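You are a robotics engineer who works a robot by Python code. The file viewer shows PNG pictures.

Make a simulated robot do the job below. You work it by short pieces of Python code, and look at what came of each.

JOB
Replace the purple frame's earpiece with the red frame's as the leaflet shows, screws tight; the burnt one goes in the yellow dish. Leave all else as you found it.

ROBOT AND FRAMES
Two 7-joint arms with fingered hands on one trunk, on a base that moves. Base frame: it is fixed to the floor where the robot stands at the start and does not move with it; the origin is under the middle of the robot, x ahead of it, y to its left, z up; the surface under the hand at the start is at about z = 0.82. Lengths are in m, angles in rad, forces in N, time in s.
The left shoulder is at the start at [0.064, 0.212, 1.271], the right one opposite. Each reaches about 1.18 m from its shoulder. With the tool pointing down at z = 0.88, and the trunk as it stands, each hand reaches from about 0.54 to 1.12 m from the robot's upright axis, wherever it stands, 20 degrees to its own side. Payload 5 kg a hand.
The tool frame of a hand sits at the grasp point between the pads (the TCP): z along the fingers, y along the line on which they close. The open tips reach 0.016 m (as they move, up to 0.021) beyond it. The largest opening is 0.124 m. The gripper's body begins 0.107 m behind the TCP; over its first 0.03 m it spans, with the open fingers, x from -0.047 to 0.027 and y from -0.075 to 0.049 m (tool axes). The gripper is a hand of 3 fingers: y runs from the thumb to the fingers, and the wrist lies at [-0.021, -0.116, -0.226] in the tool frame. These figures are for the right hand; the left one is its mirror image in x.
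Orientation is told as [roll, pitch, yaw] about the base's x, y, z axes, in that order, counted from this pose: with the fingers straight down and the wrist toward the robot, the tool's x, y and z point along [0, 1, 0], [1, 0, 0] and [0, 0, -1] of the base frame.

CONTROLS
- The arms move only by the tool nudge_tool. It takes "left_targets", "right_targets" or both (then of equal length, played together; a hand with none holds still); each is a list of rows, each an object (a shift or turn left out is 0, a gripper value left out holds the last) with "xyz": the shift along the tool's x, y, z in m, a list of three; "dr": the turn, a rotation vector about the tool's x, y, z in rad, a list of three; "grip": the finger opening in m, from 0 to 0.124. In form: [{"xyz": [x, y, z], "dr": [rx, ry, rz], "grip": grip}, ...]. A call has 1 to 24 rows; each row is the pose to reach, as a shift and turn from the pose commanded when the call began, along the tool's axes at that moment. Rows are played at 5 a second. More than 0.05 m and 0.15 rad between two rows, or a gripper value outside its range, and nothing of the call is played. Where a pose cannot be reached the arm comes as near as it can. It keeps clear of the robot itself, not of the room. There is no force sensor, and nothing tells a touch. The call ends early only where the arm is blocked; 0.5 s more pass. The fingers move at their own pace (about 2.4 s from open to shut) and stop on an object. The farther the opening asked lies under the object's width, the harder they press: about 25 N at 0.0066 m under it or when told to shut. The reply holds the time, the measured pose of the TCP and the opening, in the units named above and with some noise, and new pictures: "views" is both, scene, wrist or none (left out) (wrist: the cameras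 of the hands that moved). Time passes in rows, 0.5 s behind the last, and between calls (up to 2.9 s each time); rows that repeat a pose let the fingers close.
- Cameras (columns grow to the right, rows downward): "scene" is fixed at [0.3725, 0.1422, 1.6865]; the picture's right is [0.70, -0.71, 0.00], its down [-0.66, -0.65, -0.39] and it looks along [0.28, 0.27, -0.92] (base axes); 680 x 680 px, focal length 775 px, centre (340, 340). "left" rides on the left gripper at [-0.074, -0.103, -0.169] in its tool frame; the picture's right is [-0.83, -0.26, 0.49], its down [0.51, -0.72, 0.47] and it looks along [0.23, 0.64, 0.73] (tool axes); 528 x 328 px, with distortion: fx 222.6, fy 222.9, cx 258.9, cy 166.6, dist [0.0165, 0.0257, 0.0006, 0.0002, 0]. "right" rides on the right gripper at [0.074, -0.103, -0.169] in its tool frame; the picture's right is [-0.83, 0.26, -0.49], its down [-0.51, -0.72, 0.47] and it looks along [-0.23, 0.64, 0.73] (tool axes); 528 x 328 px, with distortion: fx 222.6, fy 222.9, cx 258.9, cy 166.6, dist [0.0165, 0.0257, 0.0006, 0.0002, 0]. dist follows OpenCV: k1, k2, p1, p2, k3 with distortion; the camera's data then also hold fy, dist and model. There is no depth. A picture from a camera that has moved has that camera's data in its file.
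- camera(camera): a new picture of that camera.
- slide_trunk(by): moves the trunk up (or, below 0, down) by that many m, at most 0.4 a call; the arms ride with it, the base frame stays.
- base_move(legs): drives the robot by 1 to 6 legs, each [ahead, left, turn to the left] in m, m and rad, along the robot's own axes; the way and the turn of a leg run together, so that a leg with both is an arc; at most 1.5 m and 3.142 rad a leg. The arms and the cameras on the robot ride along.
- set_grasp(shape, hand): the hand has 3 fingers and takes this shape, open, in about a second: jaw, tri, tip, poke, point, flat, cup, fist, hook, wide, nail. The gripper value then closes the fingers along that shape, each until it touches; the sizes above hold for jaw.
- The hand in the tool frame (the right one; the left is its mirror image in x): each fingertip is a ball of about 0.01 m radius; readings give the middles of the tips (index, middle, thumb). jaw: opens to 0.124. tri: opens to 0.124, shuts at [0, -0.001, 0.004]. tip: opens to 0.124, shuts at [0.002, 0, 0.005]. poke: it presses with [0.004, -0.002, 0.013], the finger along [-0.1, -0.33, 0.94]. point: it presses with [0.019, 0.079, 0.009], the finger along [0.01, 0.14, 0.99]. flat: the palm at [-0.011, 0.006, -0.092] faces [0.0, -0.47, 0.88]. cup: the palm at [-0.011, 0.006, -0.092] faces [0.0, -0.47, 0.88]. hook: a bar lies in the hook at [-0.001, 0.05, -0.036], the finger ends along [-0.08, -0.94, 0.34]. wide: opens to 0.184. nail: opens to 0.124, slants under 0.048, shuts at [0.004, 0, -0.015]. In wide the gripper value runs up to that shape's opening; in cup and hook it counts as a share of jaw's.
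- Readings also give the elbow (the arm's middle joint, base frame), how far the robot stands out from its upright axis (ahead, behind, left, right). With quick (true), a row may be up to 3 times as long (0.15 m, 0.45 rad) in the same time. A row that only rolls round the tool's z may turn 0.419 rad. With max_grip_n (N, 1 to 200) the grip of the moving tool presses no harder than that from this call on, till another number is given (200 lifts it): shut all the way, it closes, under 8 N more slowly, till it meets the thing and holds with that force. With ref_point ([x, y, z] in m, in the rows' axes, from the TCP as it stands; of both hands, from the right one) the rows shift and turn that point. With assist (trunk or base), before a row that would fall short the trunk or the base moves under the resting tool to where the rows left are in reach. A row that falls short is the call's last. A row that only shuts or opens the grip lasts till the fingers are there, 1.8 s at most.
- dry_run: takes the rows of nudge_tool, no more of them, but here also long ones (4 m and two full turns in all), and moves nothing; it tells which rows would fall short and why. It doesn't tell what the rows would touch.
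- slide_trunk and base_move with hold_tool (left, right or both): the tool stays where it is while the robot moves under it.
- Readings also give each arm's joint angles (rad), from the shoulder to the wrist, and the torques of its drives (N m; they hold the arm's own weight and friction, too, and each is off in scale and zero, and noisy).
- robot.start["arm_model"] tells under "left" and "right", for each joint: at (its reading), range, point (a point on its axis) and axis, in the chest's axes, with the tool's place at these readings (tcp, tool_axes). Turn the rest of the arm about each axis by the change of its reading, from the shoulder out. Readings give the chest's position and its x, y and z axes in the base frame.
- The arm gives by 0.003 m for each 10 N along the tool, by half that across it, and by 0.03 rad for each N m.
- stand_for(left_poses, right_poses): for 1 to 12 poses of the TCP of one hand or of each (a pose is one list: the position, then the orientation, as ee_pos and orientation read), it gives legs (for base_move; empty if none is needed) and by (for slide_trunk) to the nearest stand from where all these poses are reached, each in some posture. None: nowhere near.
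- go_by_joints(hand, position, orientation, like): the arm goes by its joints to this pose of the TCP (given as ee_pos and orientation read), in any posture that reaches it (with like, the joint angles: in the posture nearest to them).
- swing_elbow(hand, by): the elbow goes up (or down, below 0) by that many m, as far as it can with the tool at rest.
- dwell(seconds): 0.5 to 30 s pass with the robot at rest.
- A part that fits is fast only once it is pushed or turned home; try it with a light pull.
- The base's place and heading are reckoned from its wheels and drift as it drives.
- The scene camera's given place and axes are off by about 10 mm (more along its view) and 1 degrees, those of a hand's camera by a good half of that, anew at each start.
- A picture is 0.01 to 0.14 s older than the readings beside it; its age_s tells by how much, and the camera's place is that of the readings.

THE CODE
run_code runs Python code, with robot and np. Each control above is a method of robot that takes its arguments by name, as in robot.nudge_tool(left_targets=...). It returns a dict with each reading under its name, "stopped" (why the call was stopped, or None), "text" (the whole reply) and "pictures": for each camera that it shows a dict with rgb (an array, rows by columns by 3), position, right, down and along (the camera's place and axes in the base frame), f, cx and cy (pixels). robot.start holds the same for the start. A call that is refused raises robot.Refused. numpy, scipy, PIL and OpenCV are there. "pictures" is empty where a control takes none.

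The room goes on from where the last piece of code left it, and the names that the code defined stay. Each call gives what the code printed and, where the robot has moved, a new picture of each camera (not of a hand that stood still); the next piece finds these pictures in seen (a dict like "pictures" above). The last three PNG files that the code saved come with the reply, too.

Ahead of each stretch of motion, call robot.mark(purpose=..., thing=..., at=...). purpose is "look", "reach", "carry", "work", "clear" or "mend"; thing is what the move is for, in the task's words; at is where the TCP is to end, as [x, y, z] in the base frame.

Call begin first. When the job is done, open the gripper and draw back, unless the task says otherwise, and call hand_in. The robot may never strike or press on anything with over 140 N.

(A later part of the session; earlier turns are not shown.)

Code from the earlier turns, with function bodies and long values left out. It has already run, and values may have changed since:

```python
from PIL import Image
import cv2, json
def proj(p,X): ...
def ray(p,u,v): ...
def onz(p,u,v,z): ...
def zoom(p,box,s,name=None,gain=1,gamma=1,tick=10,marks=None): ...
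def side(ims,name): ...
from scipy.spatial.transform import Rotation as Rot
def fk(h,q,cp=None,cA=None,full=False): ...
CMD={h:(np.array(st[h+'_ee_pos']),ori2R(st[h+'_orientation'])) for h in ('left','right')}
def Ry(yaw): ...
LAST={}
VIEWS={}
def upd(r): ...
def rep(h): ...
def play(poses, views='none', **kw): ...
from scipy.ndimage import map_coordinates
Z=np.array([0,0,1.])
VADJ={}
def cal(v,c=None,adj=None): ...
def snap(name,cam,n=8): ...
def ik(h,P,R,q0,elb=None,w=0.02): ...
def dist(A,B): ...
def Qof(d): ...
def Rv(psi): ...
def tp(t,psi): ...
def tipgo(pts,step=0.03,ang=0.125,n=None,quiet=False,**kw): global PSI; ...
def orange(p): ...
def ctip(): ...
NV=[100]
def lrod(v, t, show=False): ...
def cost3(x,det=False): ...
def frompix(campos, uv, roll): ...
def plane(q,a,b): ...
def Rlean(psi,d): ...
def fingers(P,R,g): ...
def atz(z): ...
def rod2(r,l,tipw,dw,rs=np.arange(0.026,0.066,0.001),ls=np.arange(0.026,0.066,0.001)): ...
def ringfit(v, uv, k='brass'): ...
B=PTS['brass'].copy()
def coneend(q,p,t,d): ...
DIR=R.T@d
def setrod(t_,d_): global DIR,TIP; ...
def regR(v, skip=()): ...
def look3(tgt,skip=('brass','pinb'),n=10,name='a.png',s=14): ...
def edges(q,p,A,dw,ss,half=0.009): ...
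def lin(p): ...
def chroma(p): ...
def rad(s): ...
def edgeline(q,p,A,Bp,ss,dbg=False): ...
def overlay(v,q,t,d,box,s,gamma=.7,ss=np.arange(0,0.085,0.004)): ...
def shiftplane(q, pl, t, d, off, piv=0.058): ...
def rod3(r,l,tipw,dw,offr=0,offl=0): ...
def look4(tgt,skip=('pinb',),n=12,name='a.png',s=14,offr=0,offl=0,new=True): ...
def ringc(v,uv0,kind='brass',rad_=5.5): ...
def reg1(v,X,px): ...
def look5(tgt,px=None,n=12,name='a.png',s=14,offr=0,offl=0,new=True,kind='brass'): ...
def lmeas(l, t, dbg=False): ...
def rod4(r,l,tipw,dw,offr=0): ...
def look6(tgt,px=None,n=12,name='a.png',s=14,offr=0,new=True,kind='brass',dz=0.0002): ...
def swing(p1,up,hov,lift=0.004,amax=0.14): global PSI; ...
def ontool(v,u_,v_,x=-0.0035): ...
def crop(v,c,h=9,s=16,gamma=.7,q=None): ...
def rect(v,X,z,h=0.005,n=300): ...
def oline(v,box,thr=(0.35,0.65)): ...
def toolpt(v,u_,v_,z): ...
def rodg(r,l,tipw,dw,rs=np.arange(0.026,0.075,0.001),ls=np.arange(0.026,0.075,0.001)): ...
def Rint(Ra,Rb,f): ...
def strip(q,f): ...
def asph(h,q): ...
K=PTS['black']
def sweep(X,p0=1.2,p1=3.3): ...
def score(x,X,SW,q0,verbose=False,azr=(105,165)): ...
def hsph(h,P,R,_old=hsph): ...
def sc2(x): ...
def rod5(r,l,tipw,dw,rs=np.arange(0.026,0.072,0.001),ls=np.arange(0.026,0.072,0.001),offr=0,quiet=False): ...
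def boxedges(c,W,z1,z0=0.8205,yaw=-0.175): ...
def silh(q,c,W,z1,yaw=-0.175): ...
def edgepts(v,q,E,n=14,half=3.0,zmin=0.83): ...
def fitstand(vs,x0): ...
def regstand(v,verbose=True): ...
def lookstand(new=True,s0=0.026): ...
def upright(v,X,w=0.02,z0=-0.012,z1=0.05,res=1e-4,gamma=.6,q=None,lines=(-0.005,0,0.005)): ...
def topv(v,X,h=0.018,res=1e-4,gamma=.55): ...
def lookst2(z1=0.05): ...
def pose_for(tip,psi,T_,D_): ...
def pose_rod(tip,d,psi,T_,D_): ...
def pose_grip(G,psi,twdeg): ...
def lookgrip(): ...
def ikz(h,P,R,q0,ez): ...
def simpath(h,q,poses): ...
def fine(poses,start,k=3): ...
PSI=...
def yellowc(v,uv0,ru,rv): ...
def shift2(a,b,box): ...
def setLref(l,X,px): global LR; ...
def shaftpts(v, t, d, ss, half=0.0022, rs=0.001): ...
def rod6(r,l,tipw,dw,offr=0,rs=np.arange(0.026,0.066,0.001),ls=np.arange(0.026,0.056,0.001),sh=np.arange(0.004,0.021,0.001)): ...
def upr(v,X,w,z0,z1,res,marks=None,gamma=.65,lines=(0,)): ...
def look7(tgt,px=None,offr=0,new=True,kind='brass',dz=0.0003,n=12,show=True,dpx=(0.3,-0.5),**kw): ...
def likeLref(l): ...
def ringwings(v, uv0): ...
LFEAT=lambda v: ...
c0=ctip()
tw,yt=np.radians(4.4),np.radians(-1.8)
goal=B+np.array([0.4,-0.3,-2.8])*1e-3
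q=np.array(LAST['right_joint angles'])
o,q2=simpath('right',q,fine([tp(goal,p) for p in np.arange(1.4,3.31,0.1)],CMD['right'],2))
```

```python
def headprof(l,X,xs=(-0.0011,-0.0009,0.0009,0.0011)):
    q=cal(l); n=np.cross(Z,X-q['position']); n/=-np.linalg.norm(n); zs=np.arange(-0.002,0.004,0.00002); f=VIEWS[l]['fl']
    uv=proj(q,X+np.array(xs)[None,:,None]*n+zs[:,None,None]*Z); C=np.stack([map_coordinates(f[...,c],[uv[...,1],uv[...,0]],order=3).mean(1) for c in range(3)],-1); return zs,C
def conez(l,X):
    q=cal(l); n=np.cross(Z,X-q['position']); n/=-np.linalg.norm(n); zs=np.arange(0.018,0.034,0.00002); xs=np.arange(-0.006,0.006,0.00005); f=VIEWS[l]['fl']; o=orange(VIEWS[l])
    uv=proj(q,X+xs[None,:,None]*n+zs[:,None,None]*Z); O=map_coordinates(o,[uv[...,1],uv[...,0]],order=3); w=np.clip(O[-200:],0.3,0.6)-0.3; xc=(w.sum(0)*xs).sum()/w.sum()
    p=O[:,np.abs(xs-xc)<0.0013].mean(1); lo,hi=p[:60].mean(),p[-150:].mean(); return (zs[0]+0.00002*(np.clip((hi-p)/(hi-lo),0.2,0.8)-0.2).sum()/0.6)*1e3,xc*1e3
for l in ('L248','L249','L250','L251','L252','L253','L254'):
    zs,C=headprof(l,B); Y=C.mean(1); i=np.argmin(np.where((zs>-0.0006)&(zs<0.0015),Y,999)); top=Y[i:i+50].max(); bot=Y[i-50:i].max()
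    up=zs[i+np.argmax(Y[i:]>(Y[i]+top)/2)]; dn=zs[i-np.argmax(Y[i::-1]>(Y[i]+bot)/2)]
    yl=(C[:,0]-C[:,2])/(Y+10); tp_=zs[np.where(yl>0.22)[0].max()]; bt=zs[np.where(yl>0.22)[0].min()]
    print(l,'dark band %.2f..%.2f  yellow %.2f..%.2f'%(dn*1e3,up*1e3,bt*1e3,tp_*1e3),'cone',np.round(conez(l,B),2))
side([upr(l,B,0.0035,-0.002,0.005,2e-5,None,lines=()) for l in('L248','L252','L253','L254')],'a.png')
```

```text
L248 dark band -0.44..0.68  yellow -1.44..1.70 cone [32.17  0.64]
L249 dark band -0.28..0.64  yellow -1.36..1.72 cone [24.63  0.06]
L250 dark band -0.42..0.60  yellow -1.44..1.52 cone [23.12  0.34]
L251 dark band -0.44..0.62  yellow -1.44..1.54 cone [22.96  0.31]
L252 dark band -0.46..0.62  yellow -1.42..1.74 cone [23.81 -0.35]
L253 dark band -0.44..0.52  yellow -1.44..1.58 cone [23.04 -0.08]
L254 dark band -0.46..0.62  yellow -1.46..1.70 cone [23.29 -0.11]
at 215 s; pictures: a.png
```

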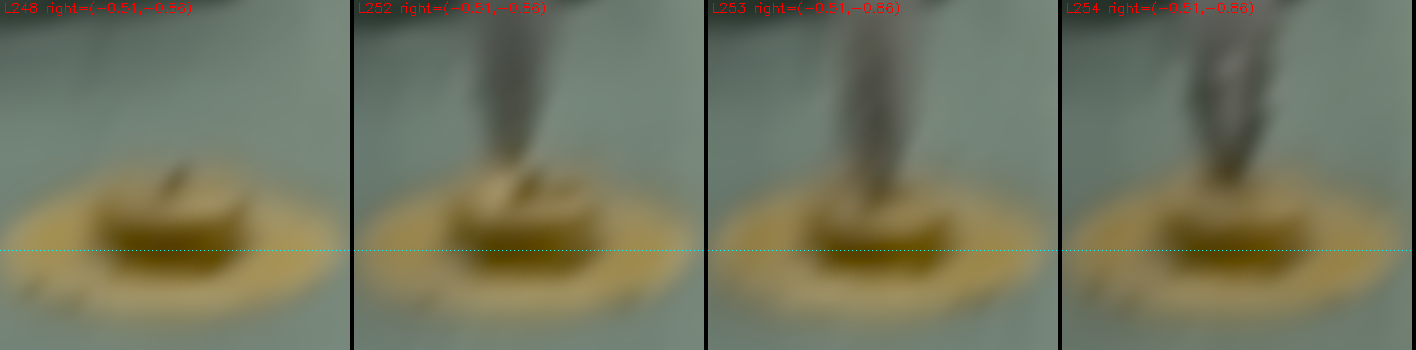

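```python
def headh(l,X=None):
    X=B if X is None else X
    zs,C=headprof(l,X); Y=C.mean(1); i=np.argmin(np.where((zs>-0.0006)&(zs<0.0015),Y,999)); top=Y[i:i+70].max(); bot=Y[i-50:i].max()
    up=zs[i+np.argmax(Y[i:]>(Y[i]+top)/2)]; dn=zs[i-np.argmax(Y[i::-1]>(Y[i]+bot)/2)]
    yl=(C[:,0]-C[:,2])/(Y+10); tp_=zs[np.where(yl>0.22)[0].max()]; bt=zs[np.where(yl>0.22)[0].min()]
    print(l,'dark band %.2f..%.2f  yellow %.2f..%.2f'%(dn*1e3,up*1e3,bt*1e3,tp_*1e3),'cone',np.round(conez(l,X),2))
goal=B+np.array([0.2,-0.6,-2.8])*1e-3
robot.mark(purpose='work',thing='brass screw',at=[float(x) for x in tp(goal,3.25)[0]])
r=tipgo([(goal,3.25)],ang=0.11)
NV[0]+=1; snap('R%d'%(NV[0]+100),'right',12); snap('L%d'%(NV[0]+100),'left',16); t,d,tt,dt=look7(B,px=False,new=False); headh('L%d'%(NV[0]+100))
side([upr(l,B,0.0035,-0.002,0.005,2e-5,None,lines=()) for l in('L252','L253','L254','L255')],'b.png')
```

```text
!! t: 217.0
left_ee_pos: [0.6212, 0.3881, 0.9015]
left_orientation: [-0.552, -1.139, 0.259]
left_finger_gap: 0.0131
left_shape: nail
left_fingertips: [[-0.0046, 0.0156, -0.0145], [0.0131, -0.0035, -0.057], [-0.0027, -0.0175, -0.0168]]
left_joint angles: [0.03, 0.508, 0.227, 1.976, -0.152, 0.264, 0.965]
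left_joint torques: [5.87, 18.2, 9.88, 15.9, 0.44, 1.28, -0.01]
left_elbow: [-0.0633, 0.4514, 0.872]
right_ee_pos: [0.5325, 0.2909, 0.9317]
right_orientation: [-1.492, -0.026, 2.506]
right_finger_gap: 0.0032
right_shape: tri
right_fingertips: [[0.0121, 0.0094, 0.0046], [-0.013, 0.0098, 0.0058], [-0.0001, -0.0145, 0.0027]]
right_joint angles: [1.208, 0.447, -1.372, 1.93, -1.26, 0.236, 0.613]
right_joint torques: [28.66, 0.69, 13.9, 7.55, 0.69, -0.38, 0.33]
right_elbow: [0.3845, -0.3872, 0.9577]
right joints allow a turn about the tool's z of: [1.745, -0.175]
trunk travel left (down, up): [-0.462, 0.101]
robot x, y, heading: [0.0013, 0.0012, 0.0]
stands out: [0.632, 0.26, 0.57, 0.464]
chest position: [0.0456, 0.0002, 1.2794]
chest axes: [[0.9106, 0.0001, -0.4133], [0.0001, 1.0, 0.0002], [0.4133, -0.0002, 0.9106]]
stopped in row 6 (right hand): the arm was blocked; the commanded pose is now the measured one
right t 217.0 pos [0.5325 0.2909 0.9317] ori [-1.492, -0.026, 2.506] err mm [-0.6  2.3  1.1] rot mrad [  -3.   -5. -773.] gap 0.0032 elbow [0.3845, -0.3872, 0.9577] 
   q [1.208, 0.447, -1.372, 1.93, -1.26, 0.236, 0.613] tau [28.66, 0.69, 13.9, 7.55, 0.69, -0.38, 0.33] stopped stopped in row 6 (right hand): the arm was blocked; the commanded pose is now the measured one
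R255 t 217.0 psi 3.25 px [178.4 165.9] dpx [0. 0.] Lshift [-2.5 -1. ] TIP-TARGET [-0.6   1.91 -0.51] right cone +0.20 
  in tool [90.2 -1.4 10.8] twist 3.8 ytilt -0.1 grip z 4.9 lean [-0.027  0.004] arm err(read) [1.37 0.81 1.41] cmd-tgt [ 0.2 -0.6 -2.8] gap 0.0032
L255 dark band -0.40..0.74  yellow -1.48..1.80 cone [21.82 -1.43]
at 217 s; pictures: scene, right, a.png, b.png
```

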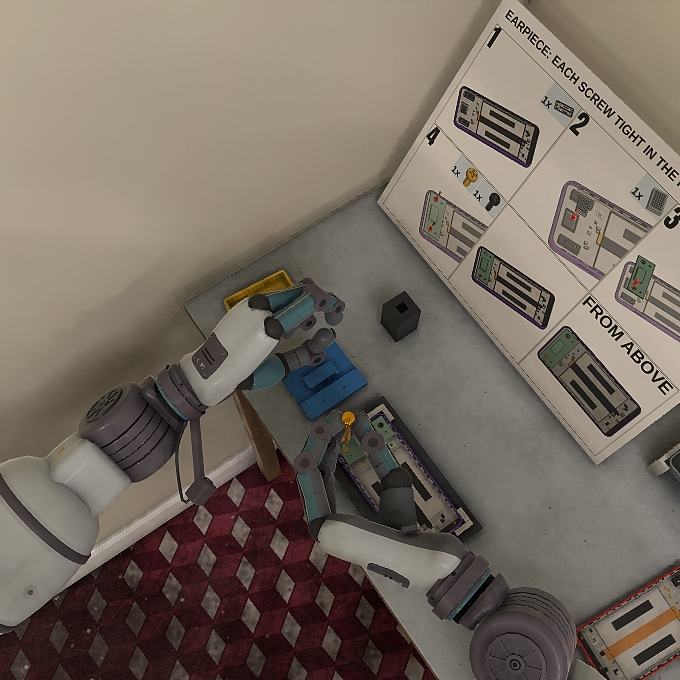

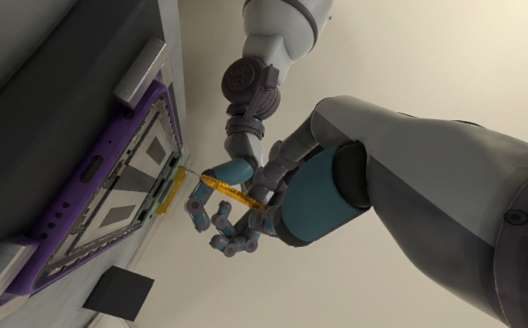

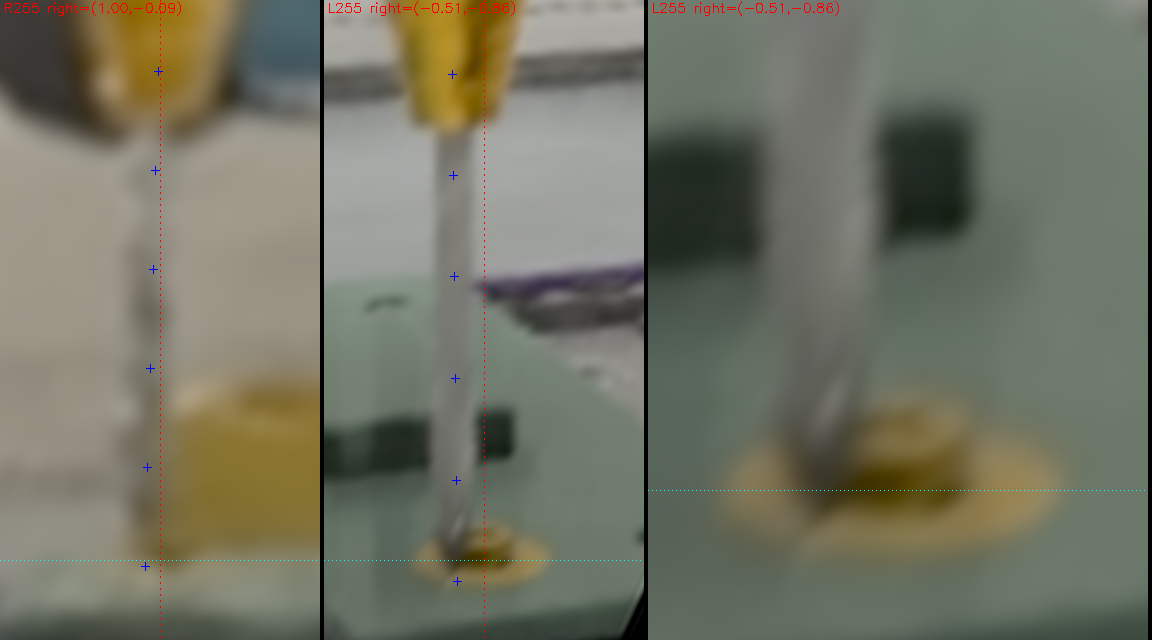

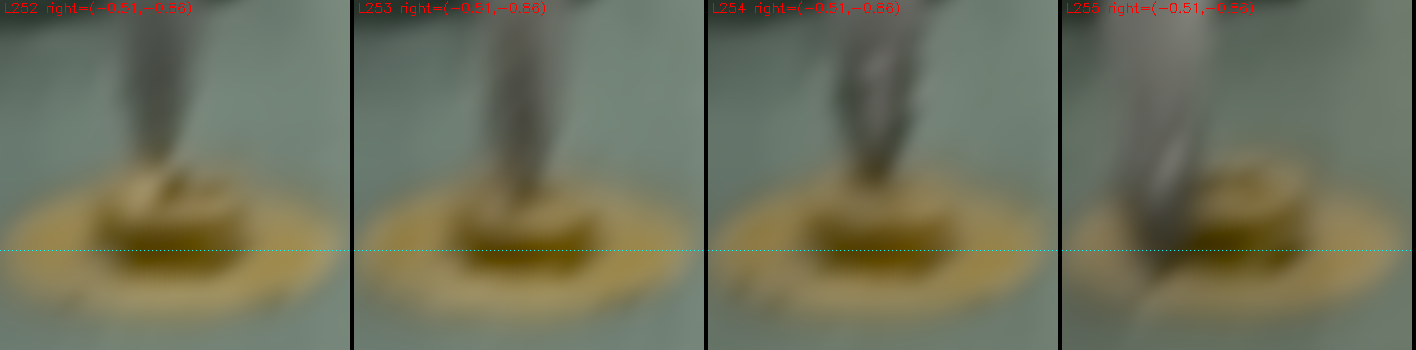

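```python
rpy=LAST['right_orientation']; print([k for k in VIEWS])
q=np.array(LAST['right_joint angles']); S=asph('right',q); print(np.round(S[-6:],3))
cands=[]
for v,p in VIEWS.items():
    if p.get('cam') in('left','right'):
        c=cal(v)
        for X in ([0.45,-0.3,0.82],[0.5,-0.15,0.82]):
            dd=np.array(X)-c['position']; 
            if dd@c['along']>0.1:
                uv=proj(c,np.array(X))
                if 0<uv[0]<528 and 0<uv[1]<328: cands.append((v,X,uv.round()))
print(cands[:30])
```

```text
['S0', 'R0', 'L0', 'R1', 'S1', 'R2', 'S2', 'R3', 'tmp', 'R4', 'R5', 'L1', 'S3', 'R6', 'S4', 'L2', 'R7', 'L3', 'R8', 'L4', 'R9', 'L5', 'R10', 'L6', 'S5', 'R11', 'S6', 'R12', 'S7', 'R13', 'S8', 'R14', 'S9', 'R15', 'S10', 'L7', 'S11', 'R16', 'L8', 'R17', 'L9', 'S12', 'R18', 'L10', 'S13', 'R101', 'L101', 'R102', 'L102', 'R103', 'L103', 'R104', 'L104', 'R105', 'L105', 'R106', 'L106', 'R107', 'L107', 'R108', 'L108', 'R109', 'L109', 'R110', 'L110', 'R111', 'L111', 'R112', 'L112', 'R113', 'L113', 'R114', 'L114', 'R115', 'L115', 'R116', 'L116', 'R117', 'L117', 'S117', 'R118', 'L118', 'S118', 'R119', 'S119', 'R120', 'S120', 'R121', 'S121', 'L121', 'R122', 'S122', 'R123', 'S123', 'L123', 'R124', 'L124', 'S124', 'R215', 'L215', 'R216', 'L216', 'S216', 'R217', 'L217', 'R218', 'L218', 'R219', 'L219', 'R220', 'L220', 'R221', 'L221', 'R222', 'L222', 'S222', 'R223', 'S223', 'R224', 'R225', 'R226', 'L226', 'S226', 'R227', 'R228', 'L228', 'S228', 'R229', 'L229', 'R230', 'L230', 'R231', 'L231', 'R232', 'L232', 'R233', 'L233', 'R234', 'L234', 'R235', 'L235', 'R236', 'L236', 'S236', 'L237', 'R237', 'R238', 'L238', 'S238', 'R239', 'L239', 'S239', 'R240', 'L240', 'S240', 'R241', 'L241', 'R242', 'L242', 'R243', 'L243', 'R244', 'L244', 'S244', 'R245', 'L245', 'S245', 'R246', 'L246',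 'S246', 'R247', 'L247', 'R248', 'L248', 'R249', 'L249', 'R250', 'L250', 'R251', 'L251', 'R252', 'L252', 'R253', 'L253', 'R254', 'L254', 'R255', 'L255']
[[ 0.54   0.203  0.93   0.018]
 [ 0.466 -0.066  0.967  0.062]
 [ 0.439 -0.173  0.964  0.07 ]
 [ 0.411 -0.28   0.962  0.078]
 [ 0.384 -0.388  0.96   0.085]
 [ 0.224 -0.3    1.116  0.08 ]]
[('R18', [0.45, -0.3, 0.82], array([416., 131.])), ('R18', [0.5, -0.15, 0.82], array([382., 133.])), ('R101', [0.45, -0.3, 0.82], array([419., 130.])), ('R101', [0.5, -0.15, 0.82], array([385., 132.])), ('R102', [0.45, -0.3, 0.82], array([420., 131.])), ('R102', [0.5, -0.15, 0.82], array([385., 133.])), ('R103', [0.45, -0.3, 0.82], array([420., 130.])), ('R103', [0.5, -0.15, 0.82], array([386., 132.])), ('R104', [0.45, -0.3, 0.82], array([420., 131.])), ('R104', [0.5, -0.15, 0.82], array([386., 133.])), ('R107', [0.45, -0.3, 0.82], array([420., 131.])), ('R107', [0.5, -0.15, 0.82], array([385., 133.])), ('R108', [0.45, -0.3, 0.82], array([427., 126.])), ('R108', [0.5, -0.15, 0.82], array([391., 129.])), ('R109', [0.45, -0.3, 0.82], array([428., 125.])), ('R109', [0.5, -0.15, 0.82], array([391., 128.])), ('R110', [0.45, -0.3, 0.82], array([429., 125.])), ('R110', [0.5, -0.15, 0.82], array([392., 128.])), ('R111', [0.45, -0.3, 0.82], array([429., 125.])), ('R111', [0.5, -0.15, 0.82], array([392., 128.])), ('R112', [0.5, -0.15, 0.82], array([454., 293.]))]
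at 217 s; pictures: none, as the robot has not moved
```

```python
side([zoom(VIEWS[v],(0,0,528,328),1.35,gamma=.7,tick=50) for v in ('R18','R112')],'a.png')
side([zoom(VIEWS[v],(0,0,528,328),1.35,gamma=.7,tick=50) for v in ('R0','L0')],'b.png')
Image.fromarray(zoom(VIEWS['R255'],(0,0,264,328),3,gamma=.7,tick=50)).save('c.png')
```

```text
at 217 s; pictures: a.png, b.png, c.png
```

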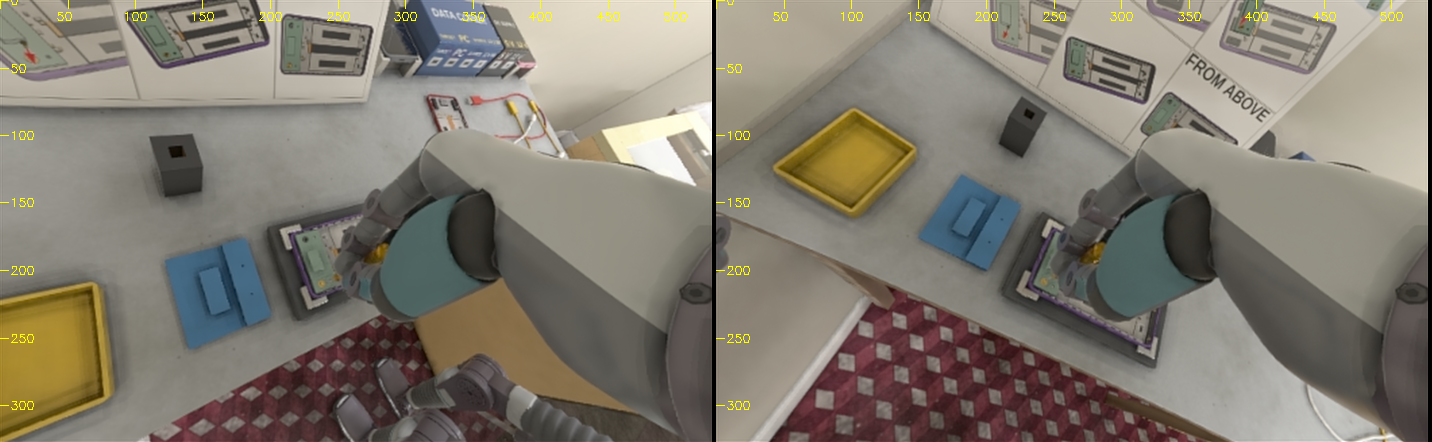

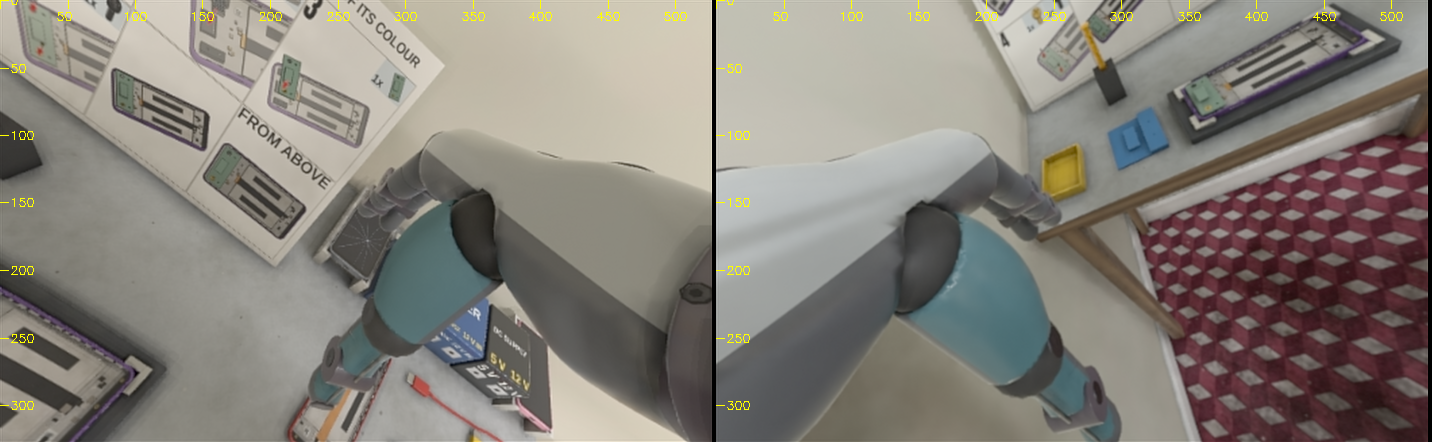

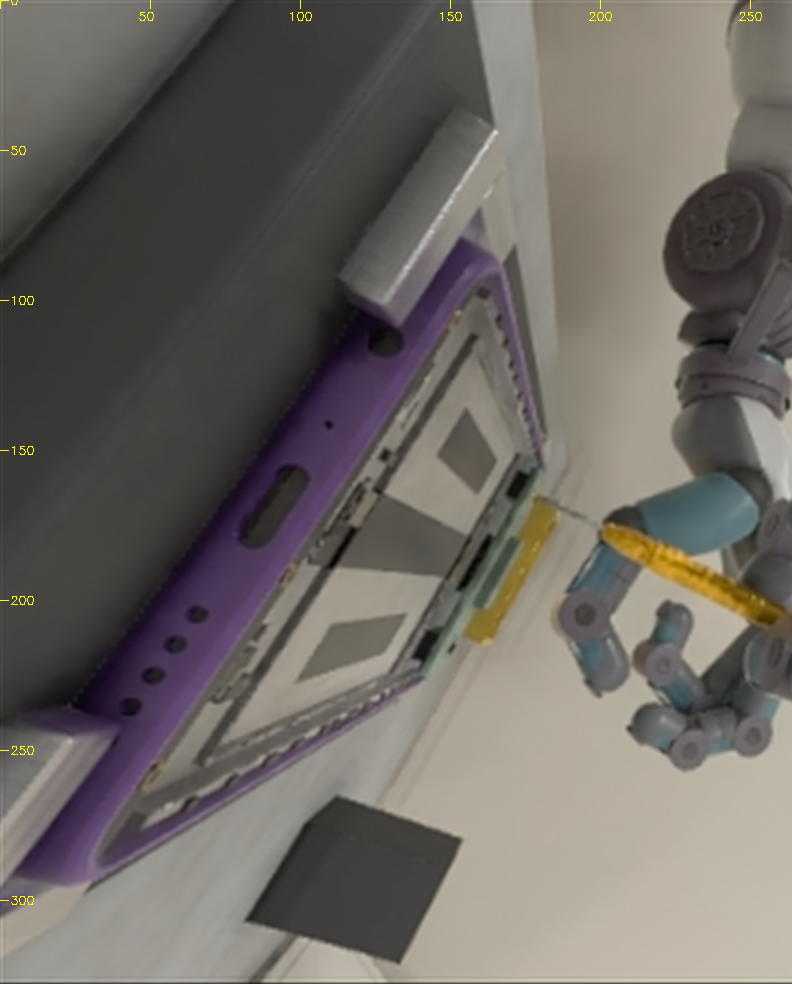

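```python
c=cal('R18'); print(c['position'])
Image.fromarray(zoom(VIEWS['R18'],(280,40,528,328),3.6,gamma=.7,tick=20)).save('a.png')
for p in ((322,268),(400,285),(490,303)): print('floor',p,np.round(onz(c,*p,0.0),3))
for p in ((390,62),(420,112),(405,90)): print('bench edge',p,np.round(onz(c,*p,0.82),3))
for p in ((420,110),(447,97),(470,120),(528,80),(528,130)): print(p,np.round(ray(c,*p),3))
```

```text
[0.5498 0.4126 1.1276]
floor (322, 268) [-0.06 -0.33  0.  ]
floor (400, 285) [-0.518 -0.798  0.   ]
floor (490, 303) [-1.195 -1.529  0.   ]
bench edge (390, 62) [ 0.665 -0.403  0.82 ]
bench edge (420, 112) [ 0.486 -0.384  0.82 ]
bench edge (405, 90) [ 0.566 -0.383  0.82 ]
(420, 110) [-0.068 -0.932 -0.357]
(447, 97) [-0.072 -0.955 -0.286]
(470, 120) [-0.169 -0.948 -0.271]
(528, 80) [-0.13  -0.98  -0.148]
(528, 130) [-0.252 -0.948 -0.193]
at 217 s; pictures: a.png
```

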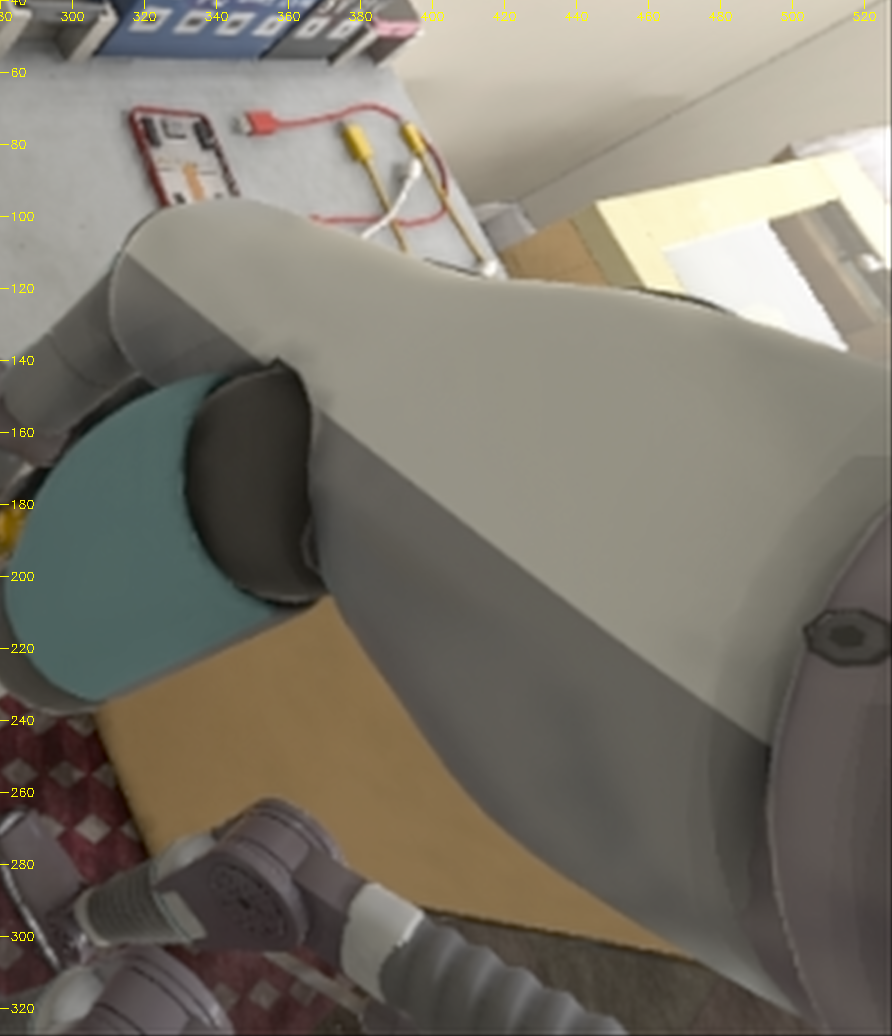

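```python
Pm,Rm=VIEWS['R255']['tcp']; CMD['right']=(Pm.copy(),Rm.copy())
A_=Rm@Qof(DIR).T; PSI=float(np.arctan2(-(A_@Ry(0).T)[0,1],(A_@Ry(0).T)[0,0])); print(PSI,Rot.from_matrix(Rm@Rv(PSI).T).as_rotvec(),(ctip()-B)*1e3)
SLc=asph('left',np.array(LAST['left_joint angles']))
q13=np.array(VIEWS['R253']['log']['right_joint angles'])
def cyc(X,q,p0,p1,nc=2):
    ps=np.arange(p0,p1+1e-6,0.05); Q=[]
    for c in range(nc):
        for p in list(ps)+list(ps[::-1]):
            q,e=ik('right',*tp(X,p)[:2],q); Q.append(np.r_[q,e,fk('right',q,full=True)[2][3]])
    return np.array(Q),len(ps)
for X in (B,K):
  q=ik('right',*tp(X,1.25)[:2],q13)[0]
  for ez in np.arange(1.0,1.25,0.02):
    q=ikz('right',*tp(X,1.25)[:2],q,ez)
    if round(ez*100)%4 or ez<1.07: continue
    Q,n=cyc(X,q,1.25,3.3,1); D_=np.abs(np.diff(Q[:n,:7],axis=0)).max(0)/0.05
    print('%.2f'%ez,'start',np.round(Q[0,:7],2),'end',np.round(Q[n-1,:7],2),'min|q6| %.2f'%np.abs(Q[:,5]).min(),'rate',np.round(D_,1),'err %.3f'%Q[:,7].max(),'elbow max %.2f back %.3f'%(Q[:,10].max(),Q[-1,10]),'left %.3f'%dist(asph('right',Q[0,:7]),SLc))
```

```text
2.4772377614797656 [-0.0046 -0.0035  0.    ] [ 1.57    0.2104 -1.3942]
1.08 start [ 1.61 -0.12 -2.01  1.9  -0.41 -1.79  0.3 ] end [ 2.13 -0.09 -2.57  1.37 -2.42 -1.36  2.28] min|q6| 0.62 rate [0.6 0.5 0.6 0.9 2.2 1.1 2.3] err 0.000 elbow max 1.32 back 1.088 left 0.018
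1.12 start [ 1.7  -0.16 -2.08  1.9  -0.31 -1.83  0.41] end [ 2.13 -0.09 -2.57  1.37 -2.42 -1.36  2.28] min|q6| 0.62 rate [0.4 0.4 0.5 0.9 1.8 1.  1.8] err 0.000 elbow max 1.34 back 1.088 left 0.018
1.16 start [ 1.79 -0.22 -2.15  1.9  -0.21 -1.86  0.52] end [ 2.13 -0.09 -2.57  1.37 -2.42 -1.36  2.28] min|q6| 0.62 rate [0.4 0.3 0.4 0.9 1.7 0.9 1.5] err 0.000 elbow max 1.34 back 1.088 left 0.018
1.20 start [ 1.88 -0.28 -2.21  1.9  -0.1  -1.88  0.64] end [ 2.13 -0.09 -2.57  1.37 -2.42 -1.36  2.28] min|q6| 0.62 rate [0.4 0.3 0.4 0.9 1.7 0.9 1.3] err 0.000 elbow max 1.34 back 1.088 left 0.018
1.24 start [ 1.98 -0.35 -2.27  1.9   0.01 -1.88  0.77] end [ 2.13 -0.09 -2.57  1.37 -2.42 -1.36  2.28] min|q6| 0.62 rate [0.4 0.6 0.4 0.9 1.7 1.  1.3] err 0.000 elbow max 1.35 back 1.088 left 0.018
1.08 start [ 1.61 -0.05 -1.97  1.87 -0.42 -1.68  0.3 ] end [ 2.09 -0.09 -2.57  1.22 -2.45 -1.45  2.36] min|q6| 0.53 rate [0.7 0.5 0.8 1.  2.5 1.2 2.8] err 0.000 elbow max 1.31 back 1.109 left 0.027
1.12 start [ 1.71 -0.09 -2.05  1.87 -0.33 -1.72  0.4 ] end [ 2.09 -0.09 -2.57  1.22 -2.45 -1.45  2.36] min|q6| 0.60 rate [0.5 0.4 0.6 1.  2.1 1.1 2.1] err 0.000 elbow max 1.32 back 1.109 left 0.027
1.16 start [ 1.8  -0.15 -2.12  1.87 -0.24 -1.75  0.51] end [ 2.09 -0.09 -2.57  1.22 -2.45 -1.45  2.36] min|q6| 0.60 rate [0.3 0.4 0.4 1.  1.8 1.  1.7] err 0.000 elbow max 1.33 back 1.109 left 0.027
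1.20 start [ 1.89 -0.2  -2.19  1.87 -0.14 -1.78  0.62] end [ 2.09 -0.09 -2.57  1.22 -2.45 -1.45  2.36] min|q6| 0.60 rate [0.3 0.3 0.4 1.  1.7 1.  1.4] err 0.000 elbow max 1.34 back 1.109 left 0.027
1.24 start [ 1.98 -0.27 -2.26  1.87 -0.04 -1.79  0.74] end [ 2.09 -0.09 -2.57  1.22 -2.45 -1.45  2.36] min|q6| 0.60 rate [0.3 0.4 0.4 1.  1.7 1.  1.4] err 0.000 elbow max 1.35 back 1.109 left 0.027
at 217 s; pictures: none, as the robot has not moved
```

```python
up=B+np.array([0.3,-0.3,5.0])*1e-3; c0=ctip()
ps=[2.45,2.41,2.37,2.33,2.29,2.24,2.18,2.10,2.0,1.88,1.75,1.62,1.5,1.39,1.3]
rows=[tp(c0+[0,0,0.004],PSI),tp(up,PSI)]+[tp(up,p) for p in ps]
q=np.array(LAST['right_joint angles'])
for k in(1,2,4):
    o,q2=simpath('right',q,fine(rows,CMD['right'],k)); print(np.round(o[k-1::k][:,[1,6,7]],2).T)
```

```text
[[ 0.96  0.96  0.98  0.96  0.92  0.9   0.88  0.86  0.84  0.82  0.8   0.79  0.82  0.86  0.87  0.87  0.88]
 [-1.25 -1.26 -1.3  -1.64 -1.87 -2.02 -2.13 -2.25 -2.37 -2.52 -2.68 -2.86 -2.86 -2.86 -2.86 -2.86 -2.86]
 [ 0.24  0.23  0.15  0.16  0.24  0.3   0.35  0.4   0.45  0.5   0.54  0.56  0.58  0.52  0.37  0.24  0.13]]
[[ 0.96  0.96  0.98  0.97  0.93  0.9   0.88  0.86  0.84  0.82  0.8   0.79  0.82  0.86  0.87  0.87  0.88]
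 [-1.25 -1.26 -1.3  -1.64 -1.89 -2.03 -2.15 -2.26 -2.39 -2.53 -2.69 -2.86 -2.86 -2.86 -2.86 -2.86 -2.86]
 [ 0.24  0.23  0.15  0.11  0.22  0.29  0.34  0.39  0.44  0.49  0.53  0.56  0.58  0.52  0.37  0.24  0.13]]
[[ 0.96  0.96  0.98  1.02  1.06  1.07  1.09  1.09  1.1   1.09  1.09  1.07  1.05  1.03  1.01  1.    0.99]
 [-1.25 -1.26 -1.3  -1.31 -1.19 -1.09 -1.02 -0.94 -0.87 -0.79 -0.72 -0.66 -0.62 -0.6  -0.6  -0.61 -0.62]
 [ 0.24  0.23  0.16 -0.02 -0.17 -0.27 -0.36 -0.45 -0.54 -0.67 -0.81 -0.97 -1.13 -1.28 -1.41 -1.52 -1.61]]
at 217 s; pictures: none, as the robot has not moved
```

```python
q=np.array(LAST['right_joint angles']); q=ik('right',*tp(up,PSI)[:2],q)[0]
for ez in np.arange(0.965,1.12,0.005):
    q=ikz('right',*tp(up,PSI)[:2],q,ez)
    if round(ez*1000)%20==0:
        res_=[simpath('right',q,fine(rows[2:],tp(up,PSI)[:2],k))[0] for k in(1,2,4)]
        print('%.2f'%ez,np.round(q[4:],2),[(round(o[:,0].min(),3),round(o[-1,1],2),round(o[-1,6],2)) for o in res_])
```

```text
0.98 [-1.13  0.18  0.52] [(np.float64(0.034), np.float64(0.96), np.float64(-0.67)), (np.float64(0.034), np.float64(0.97), np.float64(-0.66)), (np.float64(0.034), np.float64(0.97), np.float64(-0.65))]
1.00 [-0.88  0.13  0.31] [(np.float64(0.024), np.float64(0.93), np.float64(-0.73)), (np.float64(0.028), np.float64(0.93), np.float64(-0.72)), (np.float64(0.029), np.float64(0.93), np.float64(-0.72))]
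1.02 [-0.41  0.09 -0.13] [(np.float64(-0.007), np.float64(0.86), np.float64(-0.87)), (np.float64(-0.007), np.float64(0.86), np.float64(-0.87)), (np.float64(-0.007), np.float64(0.86), np.float64(-0.87))]
1.04 [ 0.28  0.09 -0.78] [(np.float64(0.002), np.float64(0.8), np.float64(-1.04)), (np.float64(0.002), np.float64(0.8), np.float64(-1.04)), (np.float64(0.002), np.float64(0.8), np.float64(-1.04))]
1.06 [ 0.8   0.12 -1.27] [(np.float64(0.006), np.float64(0.86), np.float64(-0.93)), (np.float64(0.004), np.float64(0.86), np.float64(-0.93)), (np.float64(0.004), np.float64(0.86), np.float64(-0.93))]
1.08 [ 1.07  0.16 -1.51] [(np.float64(0.004), np.float64(0.86), np.float64(-0.93)), (np.float64(0.005), np.float64(0.86), np.float64(-0.93)), (np.float64(0.004), np.float64(0.86), np.float64(-0.93))]
1.10 [ 1.22  0.21 -1.63] [(np.float64(0.007), np.float64(0.86), np.float64(-0.93)), (np.float64(0.005), np.float64(0.86), np.float64(-0.93)), (np.float64(0.004), np.float64(0.86), np.float64(-0.93))]
1.12 [ 1.32  0.27 -1.7 ] [(np.float64(0.034), np.float64(1.02), np.float64(2.59)), (np.float64(0.034), np.float64(1.02), np.float64(2.59)), (np.float64(0.034), np.float64(1.02), np.float64(2.59))]
at 217 s; pictures: none, as the robot has not moved
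```

```python
robot.mark(purpose='mend',thing='brass screw',at=[float(x) for x in rows[-1][0]])
r=play({'right':rows[:2]})
r=upd(robot.swing_elbow(hand='right',by=0.02)); rep('right')
q=np.array(LAST['right_joint angles']); res_=[simpath('right',q,fine(rows[2:],CMD['right'],k))[0] for k in(1,2,4)]; print([(round(o[:,0].min(),3),round(o[-1,1],2)) for o in res_])
if min(o[:,0].min() for o in res_)>0.02 and min(o[-1,1] for o in res_)>0.92:
    r=play({'right':rows[2:9]}); PSI=ps[6]; rep('right')
    if not r['stopped'] and LAST['right_joint angles'][5]<-0.15 and LAST['right_elbow'][2]>1.0:
        r=play({'right':rows[9:]}); PSI=1.3; rep('right')
```

```text
right t 218.4 pos [0.5304 0.291  0.9395] ori [-1.493, -0.034, 2.505] err mm [-0.3  0.4  1.1] rot mrad [ 1.  3. -1.] gap 0.004 elbow [0.3986, -0.3922, 0.98] 
   q [1.267, 0.459, -1.433, 1.941, -1.136, 0.18, 0.536] tau [30.15, -0.03, 16.45, 10.6, 0.58, -0.51, 0.3] stopped None
[(np.float64(0.006), np.float64(0.88)), (np.float64(0.034), np.float64(0.97)), (np.float64(0.034), np.float64(0.97))]
at 218 s; pictures: scene, right
```

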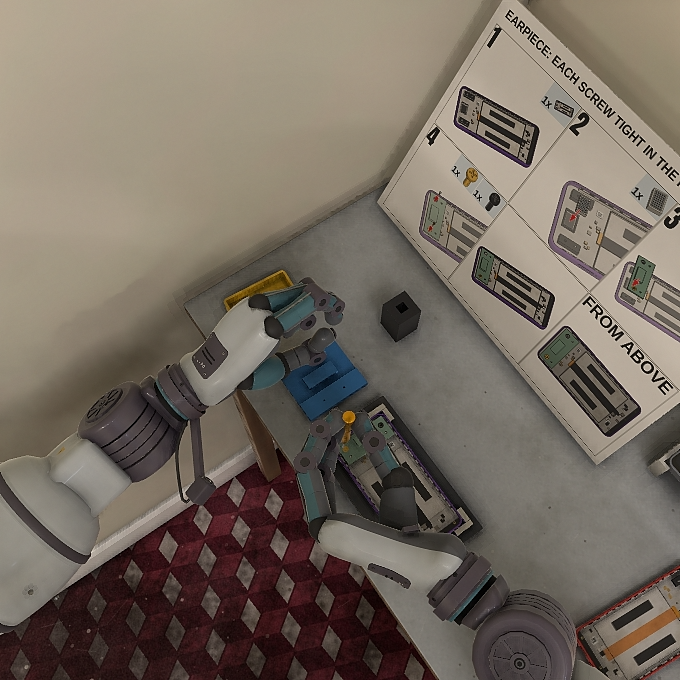

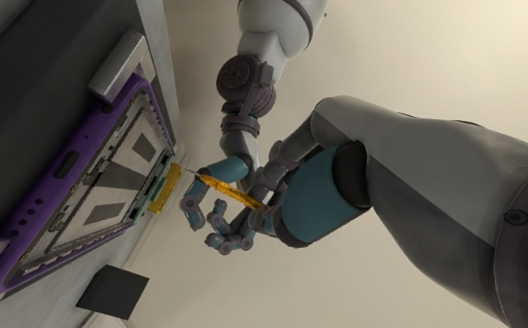

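```python
r=play({'right':[tp(up,p) for p in (2.455,2.43,2.405,2.38,2.35,2.31)]}); PSI=2.31; rep('right')
if not r['stopped'] and LAST['right_joint angles'][5]<-0.1 and LAST['right_elbow'][2]>1.0:
    r=play({'right':[tp(up,p) for p in (2.25,2.17,2.07,1.95,1.82,1.68,1.55,1.43,1.33,1.27)]}); PSI=1.27; rep('right')
    if not r['stopped']:
        r=upd(robot.swing_elbow(hand='right',by=1.135-LAST['right_elbow'][2])); rep('right')
        t,d,tt,dt=look7(B); headh('L%d'%(NV[0]+100))
```

```text
right t 220.0 pos [0.531  0.2912 0.9387] ori [-1.493, -0.036, 2.345] err mm [0.7 0.1 0.3] rot mrad [3. 4. 6.] gap 0.0028 elbow [0.4661, -0.38, 1.0705] 
   q [1.548, 0.433, -1.796, 2.005, -1.042, -0.284, 0.593] tau [33.57, -0.15, 17.97, 7.52, -0.35, -0.61, 0.31] stopped None
right t 222.3 pos [0.5305 0.2961 0.9374] ori [-1.491, -0.03, 1.303] err mm [-0.2  1.  -1. ] rot mrad [-1.  3.  4.] gap 0.0029 elbow [0.4445, -0.1718, 0.9805] 
   q [1.368, -0.012, -1.812, 1.925, -0.621, -1.625, 0.044] tau [28.21, -9.38, 15.8, 7.52, -1.78, 0.29, 0.21] stopped None
right t 223.8 pos [0.5307 0.2958 0.9374] ori [-1.496, -0.028, 1.306] err mm [ 0.   0.7 -1. ] rot mrad [-4. -1.  7.] gap 0.0029 elbow [0.5102, -0.1073, 1.1326] 
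   q [1.737, -0.161, -2.094, 1.923, -0.297, -1.815, 0.431] tau [32.9, -3.79, 16.14, 4.12, -1.51, -0.71, 0.27] stopped None
R256 t 223.8 psi 1.27 px [171.9 164.3] dpx [ 1.13 -0.07] Lshift [-2.3 -2.7] TIP-TARGET [3.3  1.62 4.78] right cone +0.40 
  in tool [90.6 -2.1 12.5] twist 5.0 ytilt -0.3 grip z 4.5 lean [0.02 0.02] arm err(read) [ 0.74  0.8  -0.1 ] cmd-tgt [ 0.3 -0.3  5. ] gap 0.0029
L256 dark band -0.44..0.72  yellow -1.46..1.80 cone [27.42 -2.23]
at 224 s; pictures: scene, right, a.png
```

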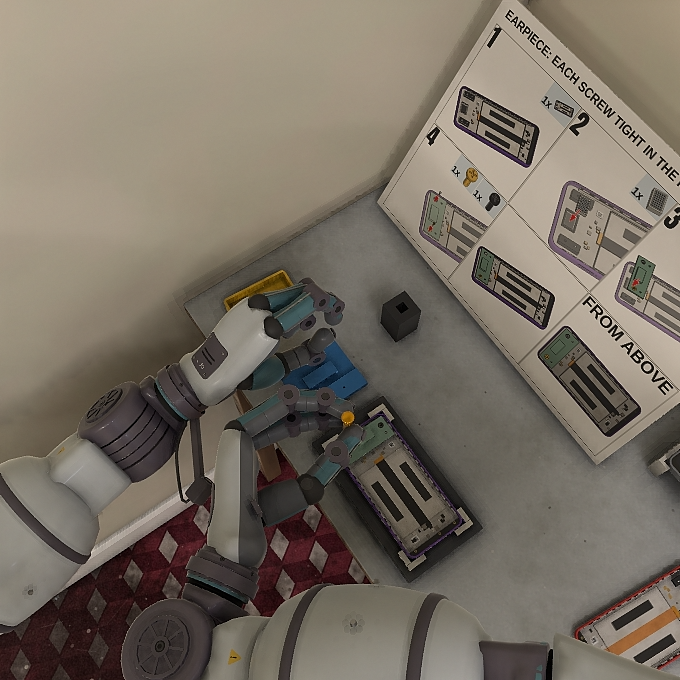

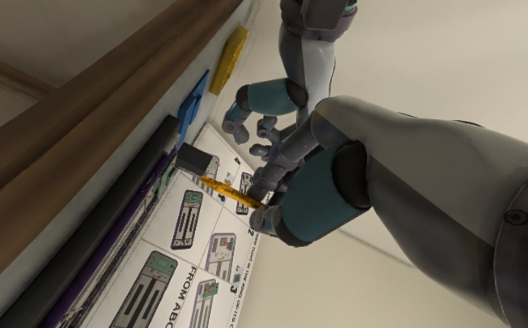

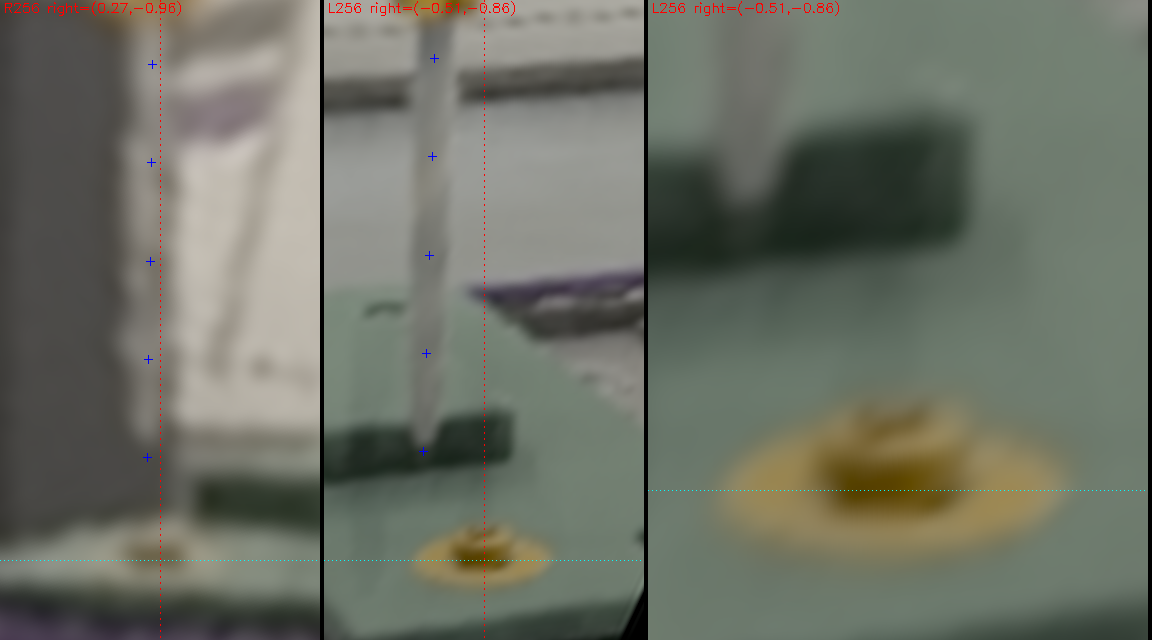

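```python
def upatch(v,X,xs,zs):
    q=cal(v); n=np.cross(Z,X-q['position']); n/=-np.linalg.norm(n); uv=proj(q,X+xs[None,:,None]*n+zs[:,None,None]*Z).astype(np.float32)
    return cv2.remap(VIEWS[v]['fl'].astype(np.float32),uv[...,0],uv[...,1],cv2.INTER_CUBIC),n
def headpx(r,X,kind='brass',h=0.0):
    # pixel of the ring's centre in the grazing right view
    xs=np.arange(-0.008,0.008,1e-4); zs=np.arange(-0.004,0.005,1e-4); I,n=upatch(r,X,xs,zs)
    if kind=='brass': y=(I[...,0]-I[...,2])/(I.mean(2)+20); y=np.clip(y,0,None)
    else: y=np.clip(1-I.mean(2)/np.median(I.mean(2)),0,None)
    G=cv2.GaussianBlur(y,(0,0),sigmaX=12,sigmaY=5); G[:,np.abs(xs)>0.003]=0; G[np.abs(zs-0.0005)>0.002]=0; i,j=np.unravel_index(G.argmax(),G.shape); x0,z0=xs[j],zs[i]
    for it in range(4):
        w=np.clip(y-0.35*y[i,j],0,None)*np.clip((0.0045-np.abs(xs-x0))/5e-4,0,1)[None]*np.clip((0.0014-np.abs(zs-z0))/5e-4,0,1)[:,None]; x0=(w*xs).sum()/w.sum(); z0=(w*zs[:,None]).sum()/w.sum()
    return proj(cal(r),X+x0*n+(z0-h)*Z)
for r in ('R248','R249','R250','R251','R252','R253','R256'):
    a=VADJ[r].copy(); u1=proj(cal(r),B+[0,0,0.0003]); VADJ[r]=np.zeros(6); u=headpx(r,B); print(r,np.round(u-proj(cal(r),B),2),np.round(u-u1,2)); VADJ[r]=a
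_look7=look7
def look8(tgt,kind='brass',new=True,px=None,n=12,**kw):
    if new: NV[0]+=1; snap('R%d'%(NV[0]+100),'right',n); snap('L%d'%(NV[0]+100),'left',n)
    r='R%d'%(NV[0]+100); VADJ[r]=np.zeros(6)
    return _look7(tgt,px=headpx(r,tgt,kind) if px is None else px,new=False,**kw)
t,d,tt,dt=look8(B,new=False)
setrod(tt,dt); goal=ctip()+(B+[0,0,0.0021]-t)
robot.mark(purpose='reach',thing='brass screw',at=[float(x) for x in tp(goal,PSI)[0]])
r=tipgo([(goal,PSI)],n=2,quiet=True)
t,d,tt,dt=look8(B)
```

```text
R248 [0.14 0.05] [0.26 0.06]
R249 [ 1.07 -0.6 ] [ 0.23 -0.03]
R250 [ 0.37 -0.88] [-0.08  0.18]
R251 [ 0.8  -0.73] [-0.18  0.21]
R252 [ 1.23 -0.02] [0.18 0.05]
R253 [-0.4  -0.88] [-0.1   0.16]
R256 [ 1.11 -0.16] [-0.02 -0.08]
R256 t 223.8 psi 1.27 px [171.9 164.2] dpx [ 1.11 -0.16] Lshift [-2.3 -2.7] TIP-TARGET [3.31 1.56 4.72] right cone +0.50 
  in tool [90.7 -2.1 12.5] twist 5.0 ytilt -0.3 grip z 4.6 lean [0.018 0.02 ] arm err(read) [ 0.74  0.8  -0.1 ] cmd-tgt [ 0.3 -0.3  5. ] gap 0.0029
R257 t 224.6 psi 1.27 px [174.8 165.3] dpx [ 0.52 -0.4 ] Lshift [-1.4  0.4] TIP-TARGET [-1.42 -0.51  3.32] right cone +0.10 
  in tool [90.1 -2.6 12.5] twist 4.7 ytilt -0.9 grip z 5.1 lean [-0.008 -0.006] arm err(read) [-0.7   0.82 -0.01] cmd-tgt [-0.81 -0.28  2.66] gap 0.0031
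at 225 s; pictures: scene, a.png
```

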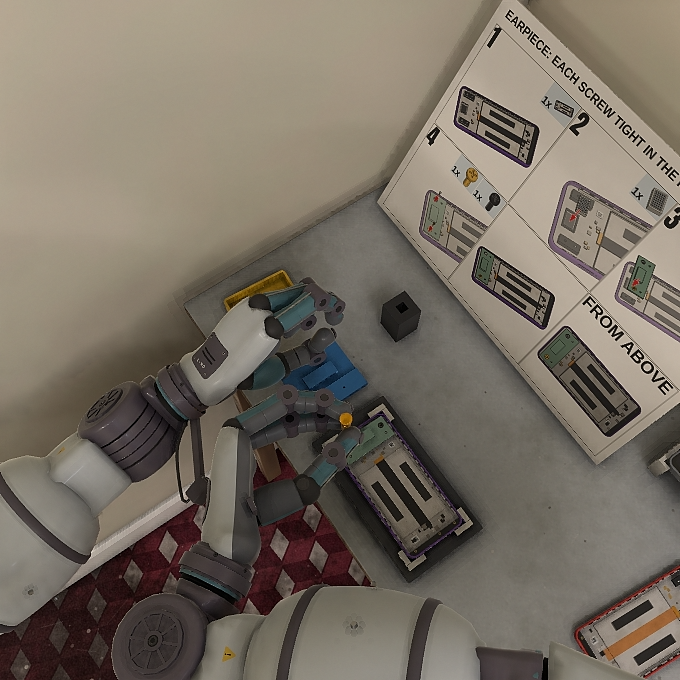

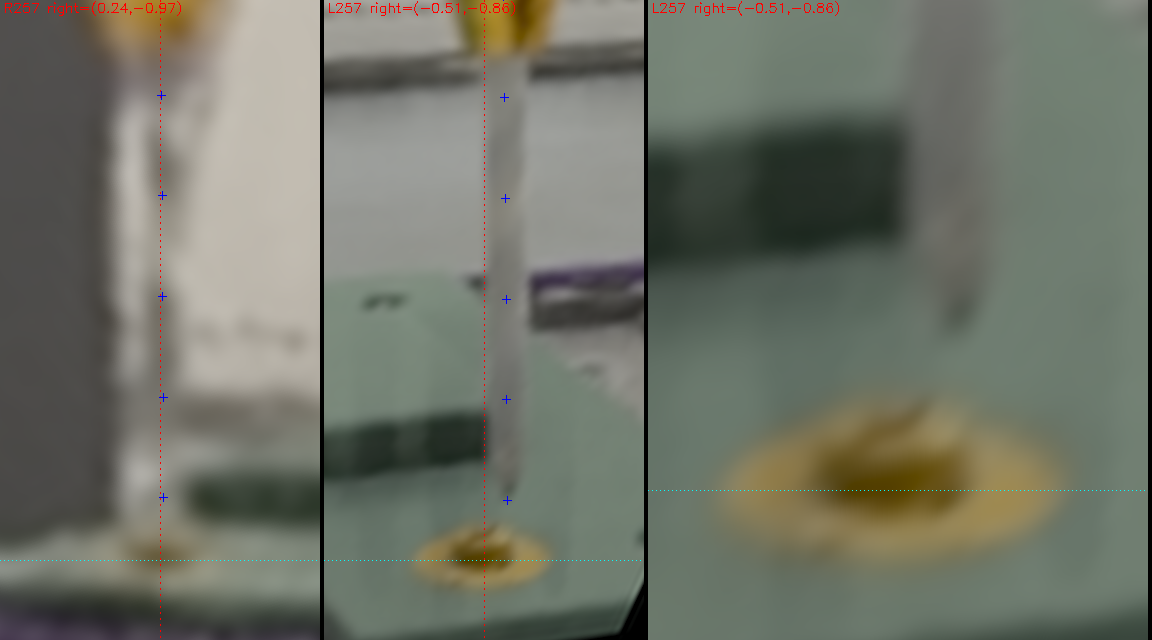

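```python
HH={'brass':0.00115,'black':0.001}
def land(t,tgt,top,over=0.0034,gain=0.8):
    # from a measured tip t: centre, then press 'over' past the head's top
    c0=ctip(); e=(tgt-t)*gain; e[2]=0; h=t[2]-(tgt[2]+top); rows=[]
    if h>0.0002: rows.append(c0+e+[0,0,-max(0,h-0.0009)]); zc=c0[2]-h
    else: rows+=[c0+[0,0,over],c0+e+[0,0,over+0.001]]; zc=c0[2]+over
    g=c0+e; rows+=[np.r_[g[:2],zc-0.0008],np.r_[g[:2],zc-over]]
    return play({'right':[tp(x,PSI) for x in rows]})
robot.mark(purpose='work',thing='brass screw',at=[float(x) for x in tp(B-[0,0,0.003],PSI)[0]])
r=land(t,B,HH['brass']); t,d,tt,dt=look8(B); headh('L%d'%(NV[0]+100))
```

```text
R258 t 225.4 psi 1.27 px [178.3 166.9] dpx [0.98 0.44] Lshift [-2.2 -0.5] TIP-TARGET [-0.35 -0.9   0.55] right cone +0.40 
  in tool [89.3 -2.9 13. ] twist 5.0 ytilt -1.3 grip z 5.1 lean [-0.003 -0.011] arm err(read) [-0.99  0.04  2.8 ] cmd-tgt [ 0.33  0.13 -2.91] gap 0.0031
L258 dark band -0.38..0.50  yellow -1.46..1.70 cone [22.97  0.67]
at 225 s; pictures: scene, right, a.png
```

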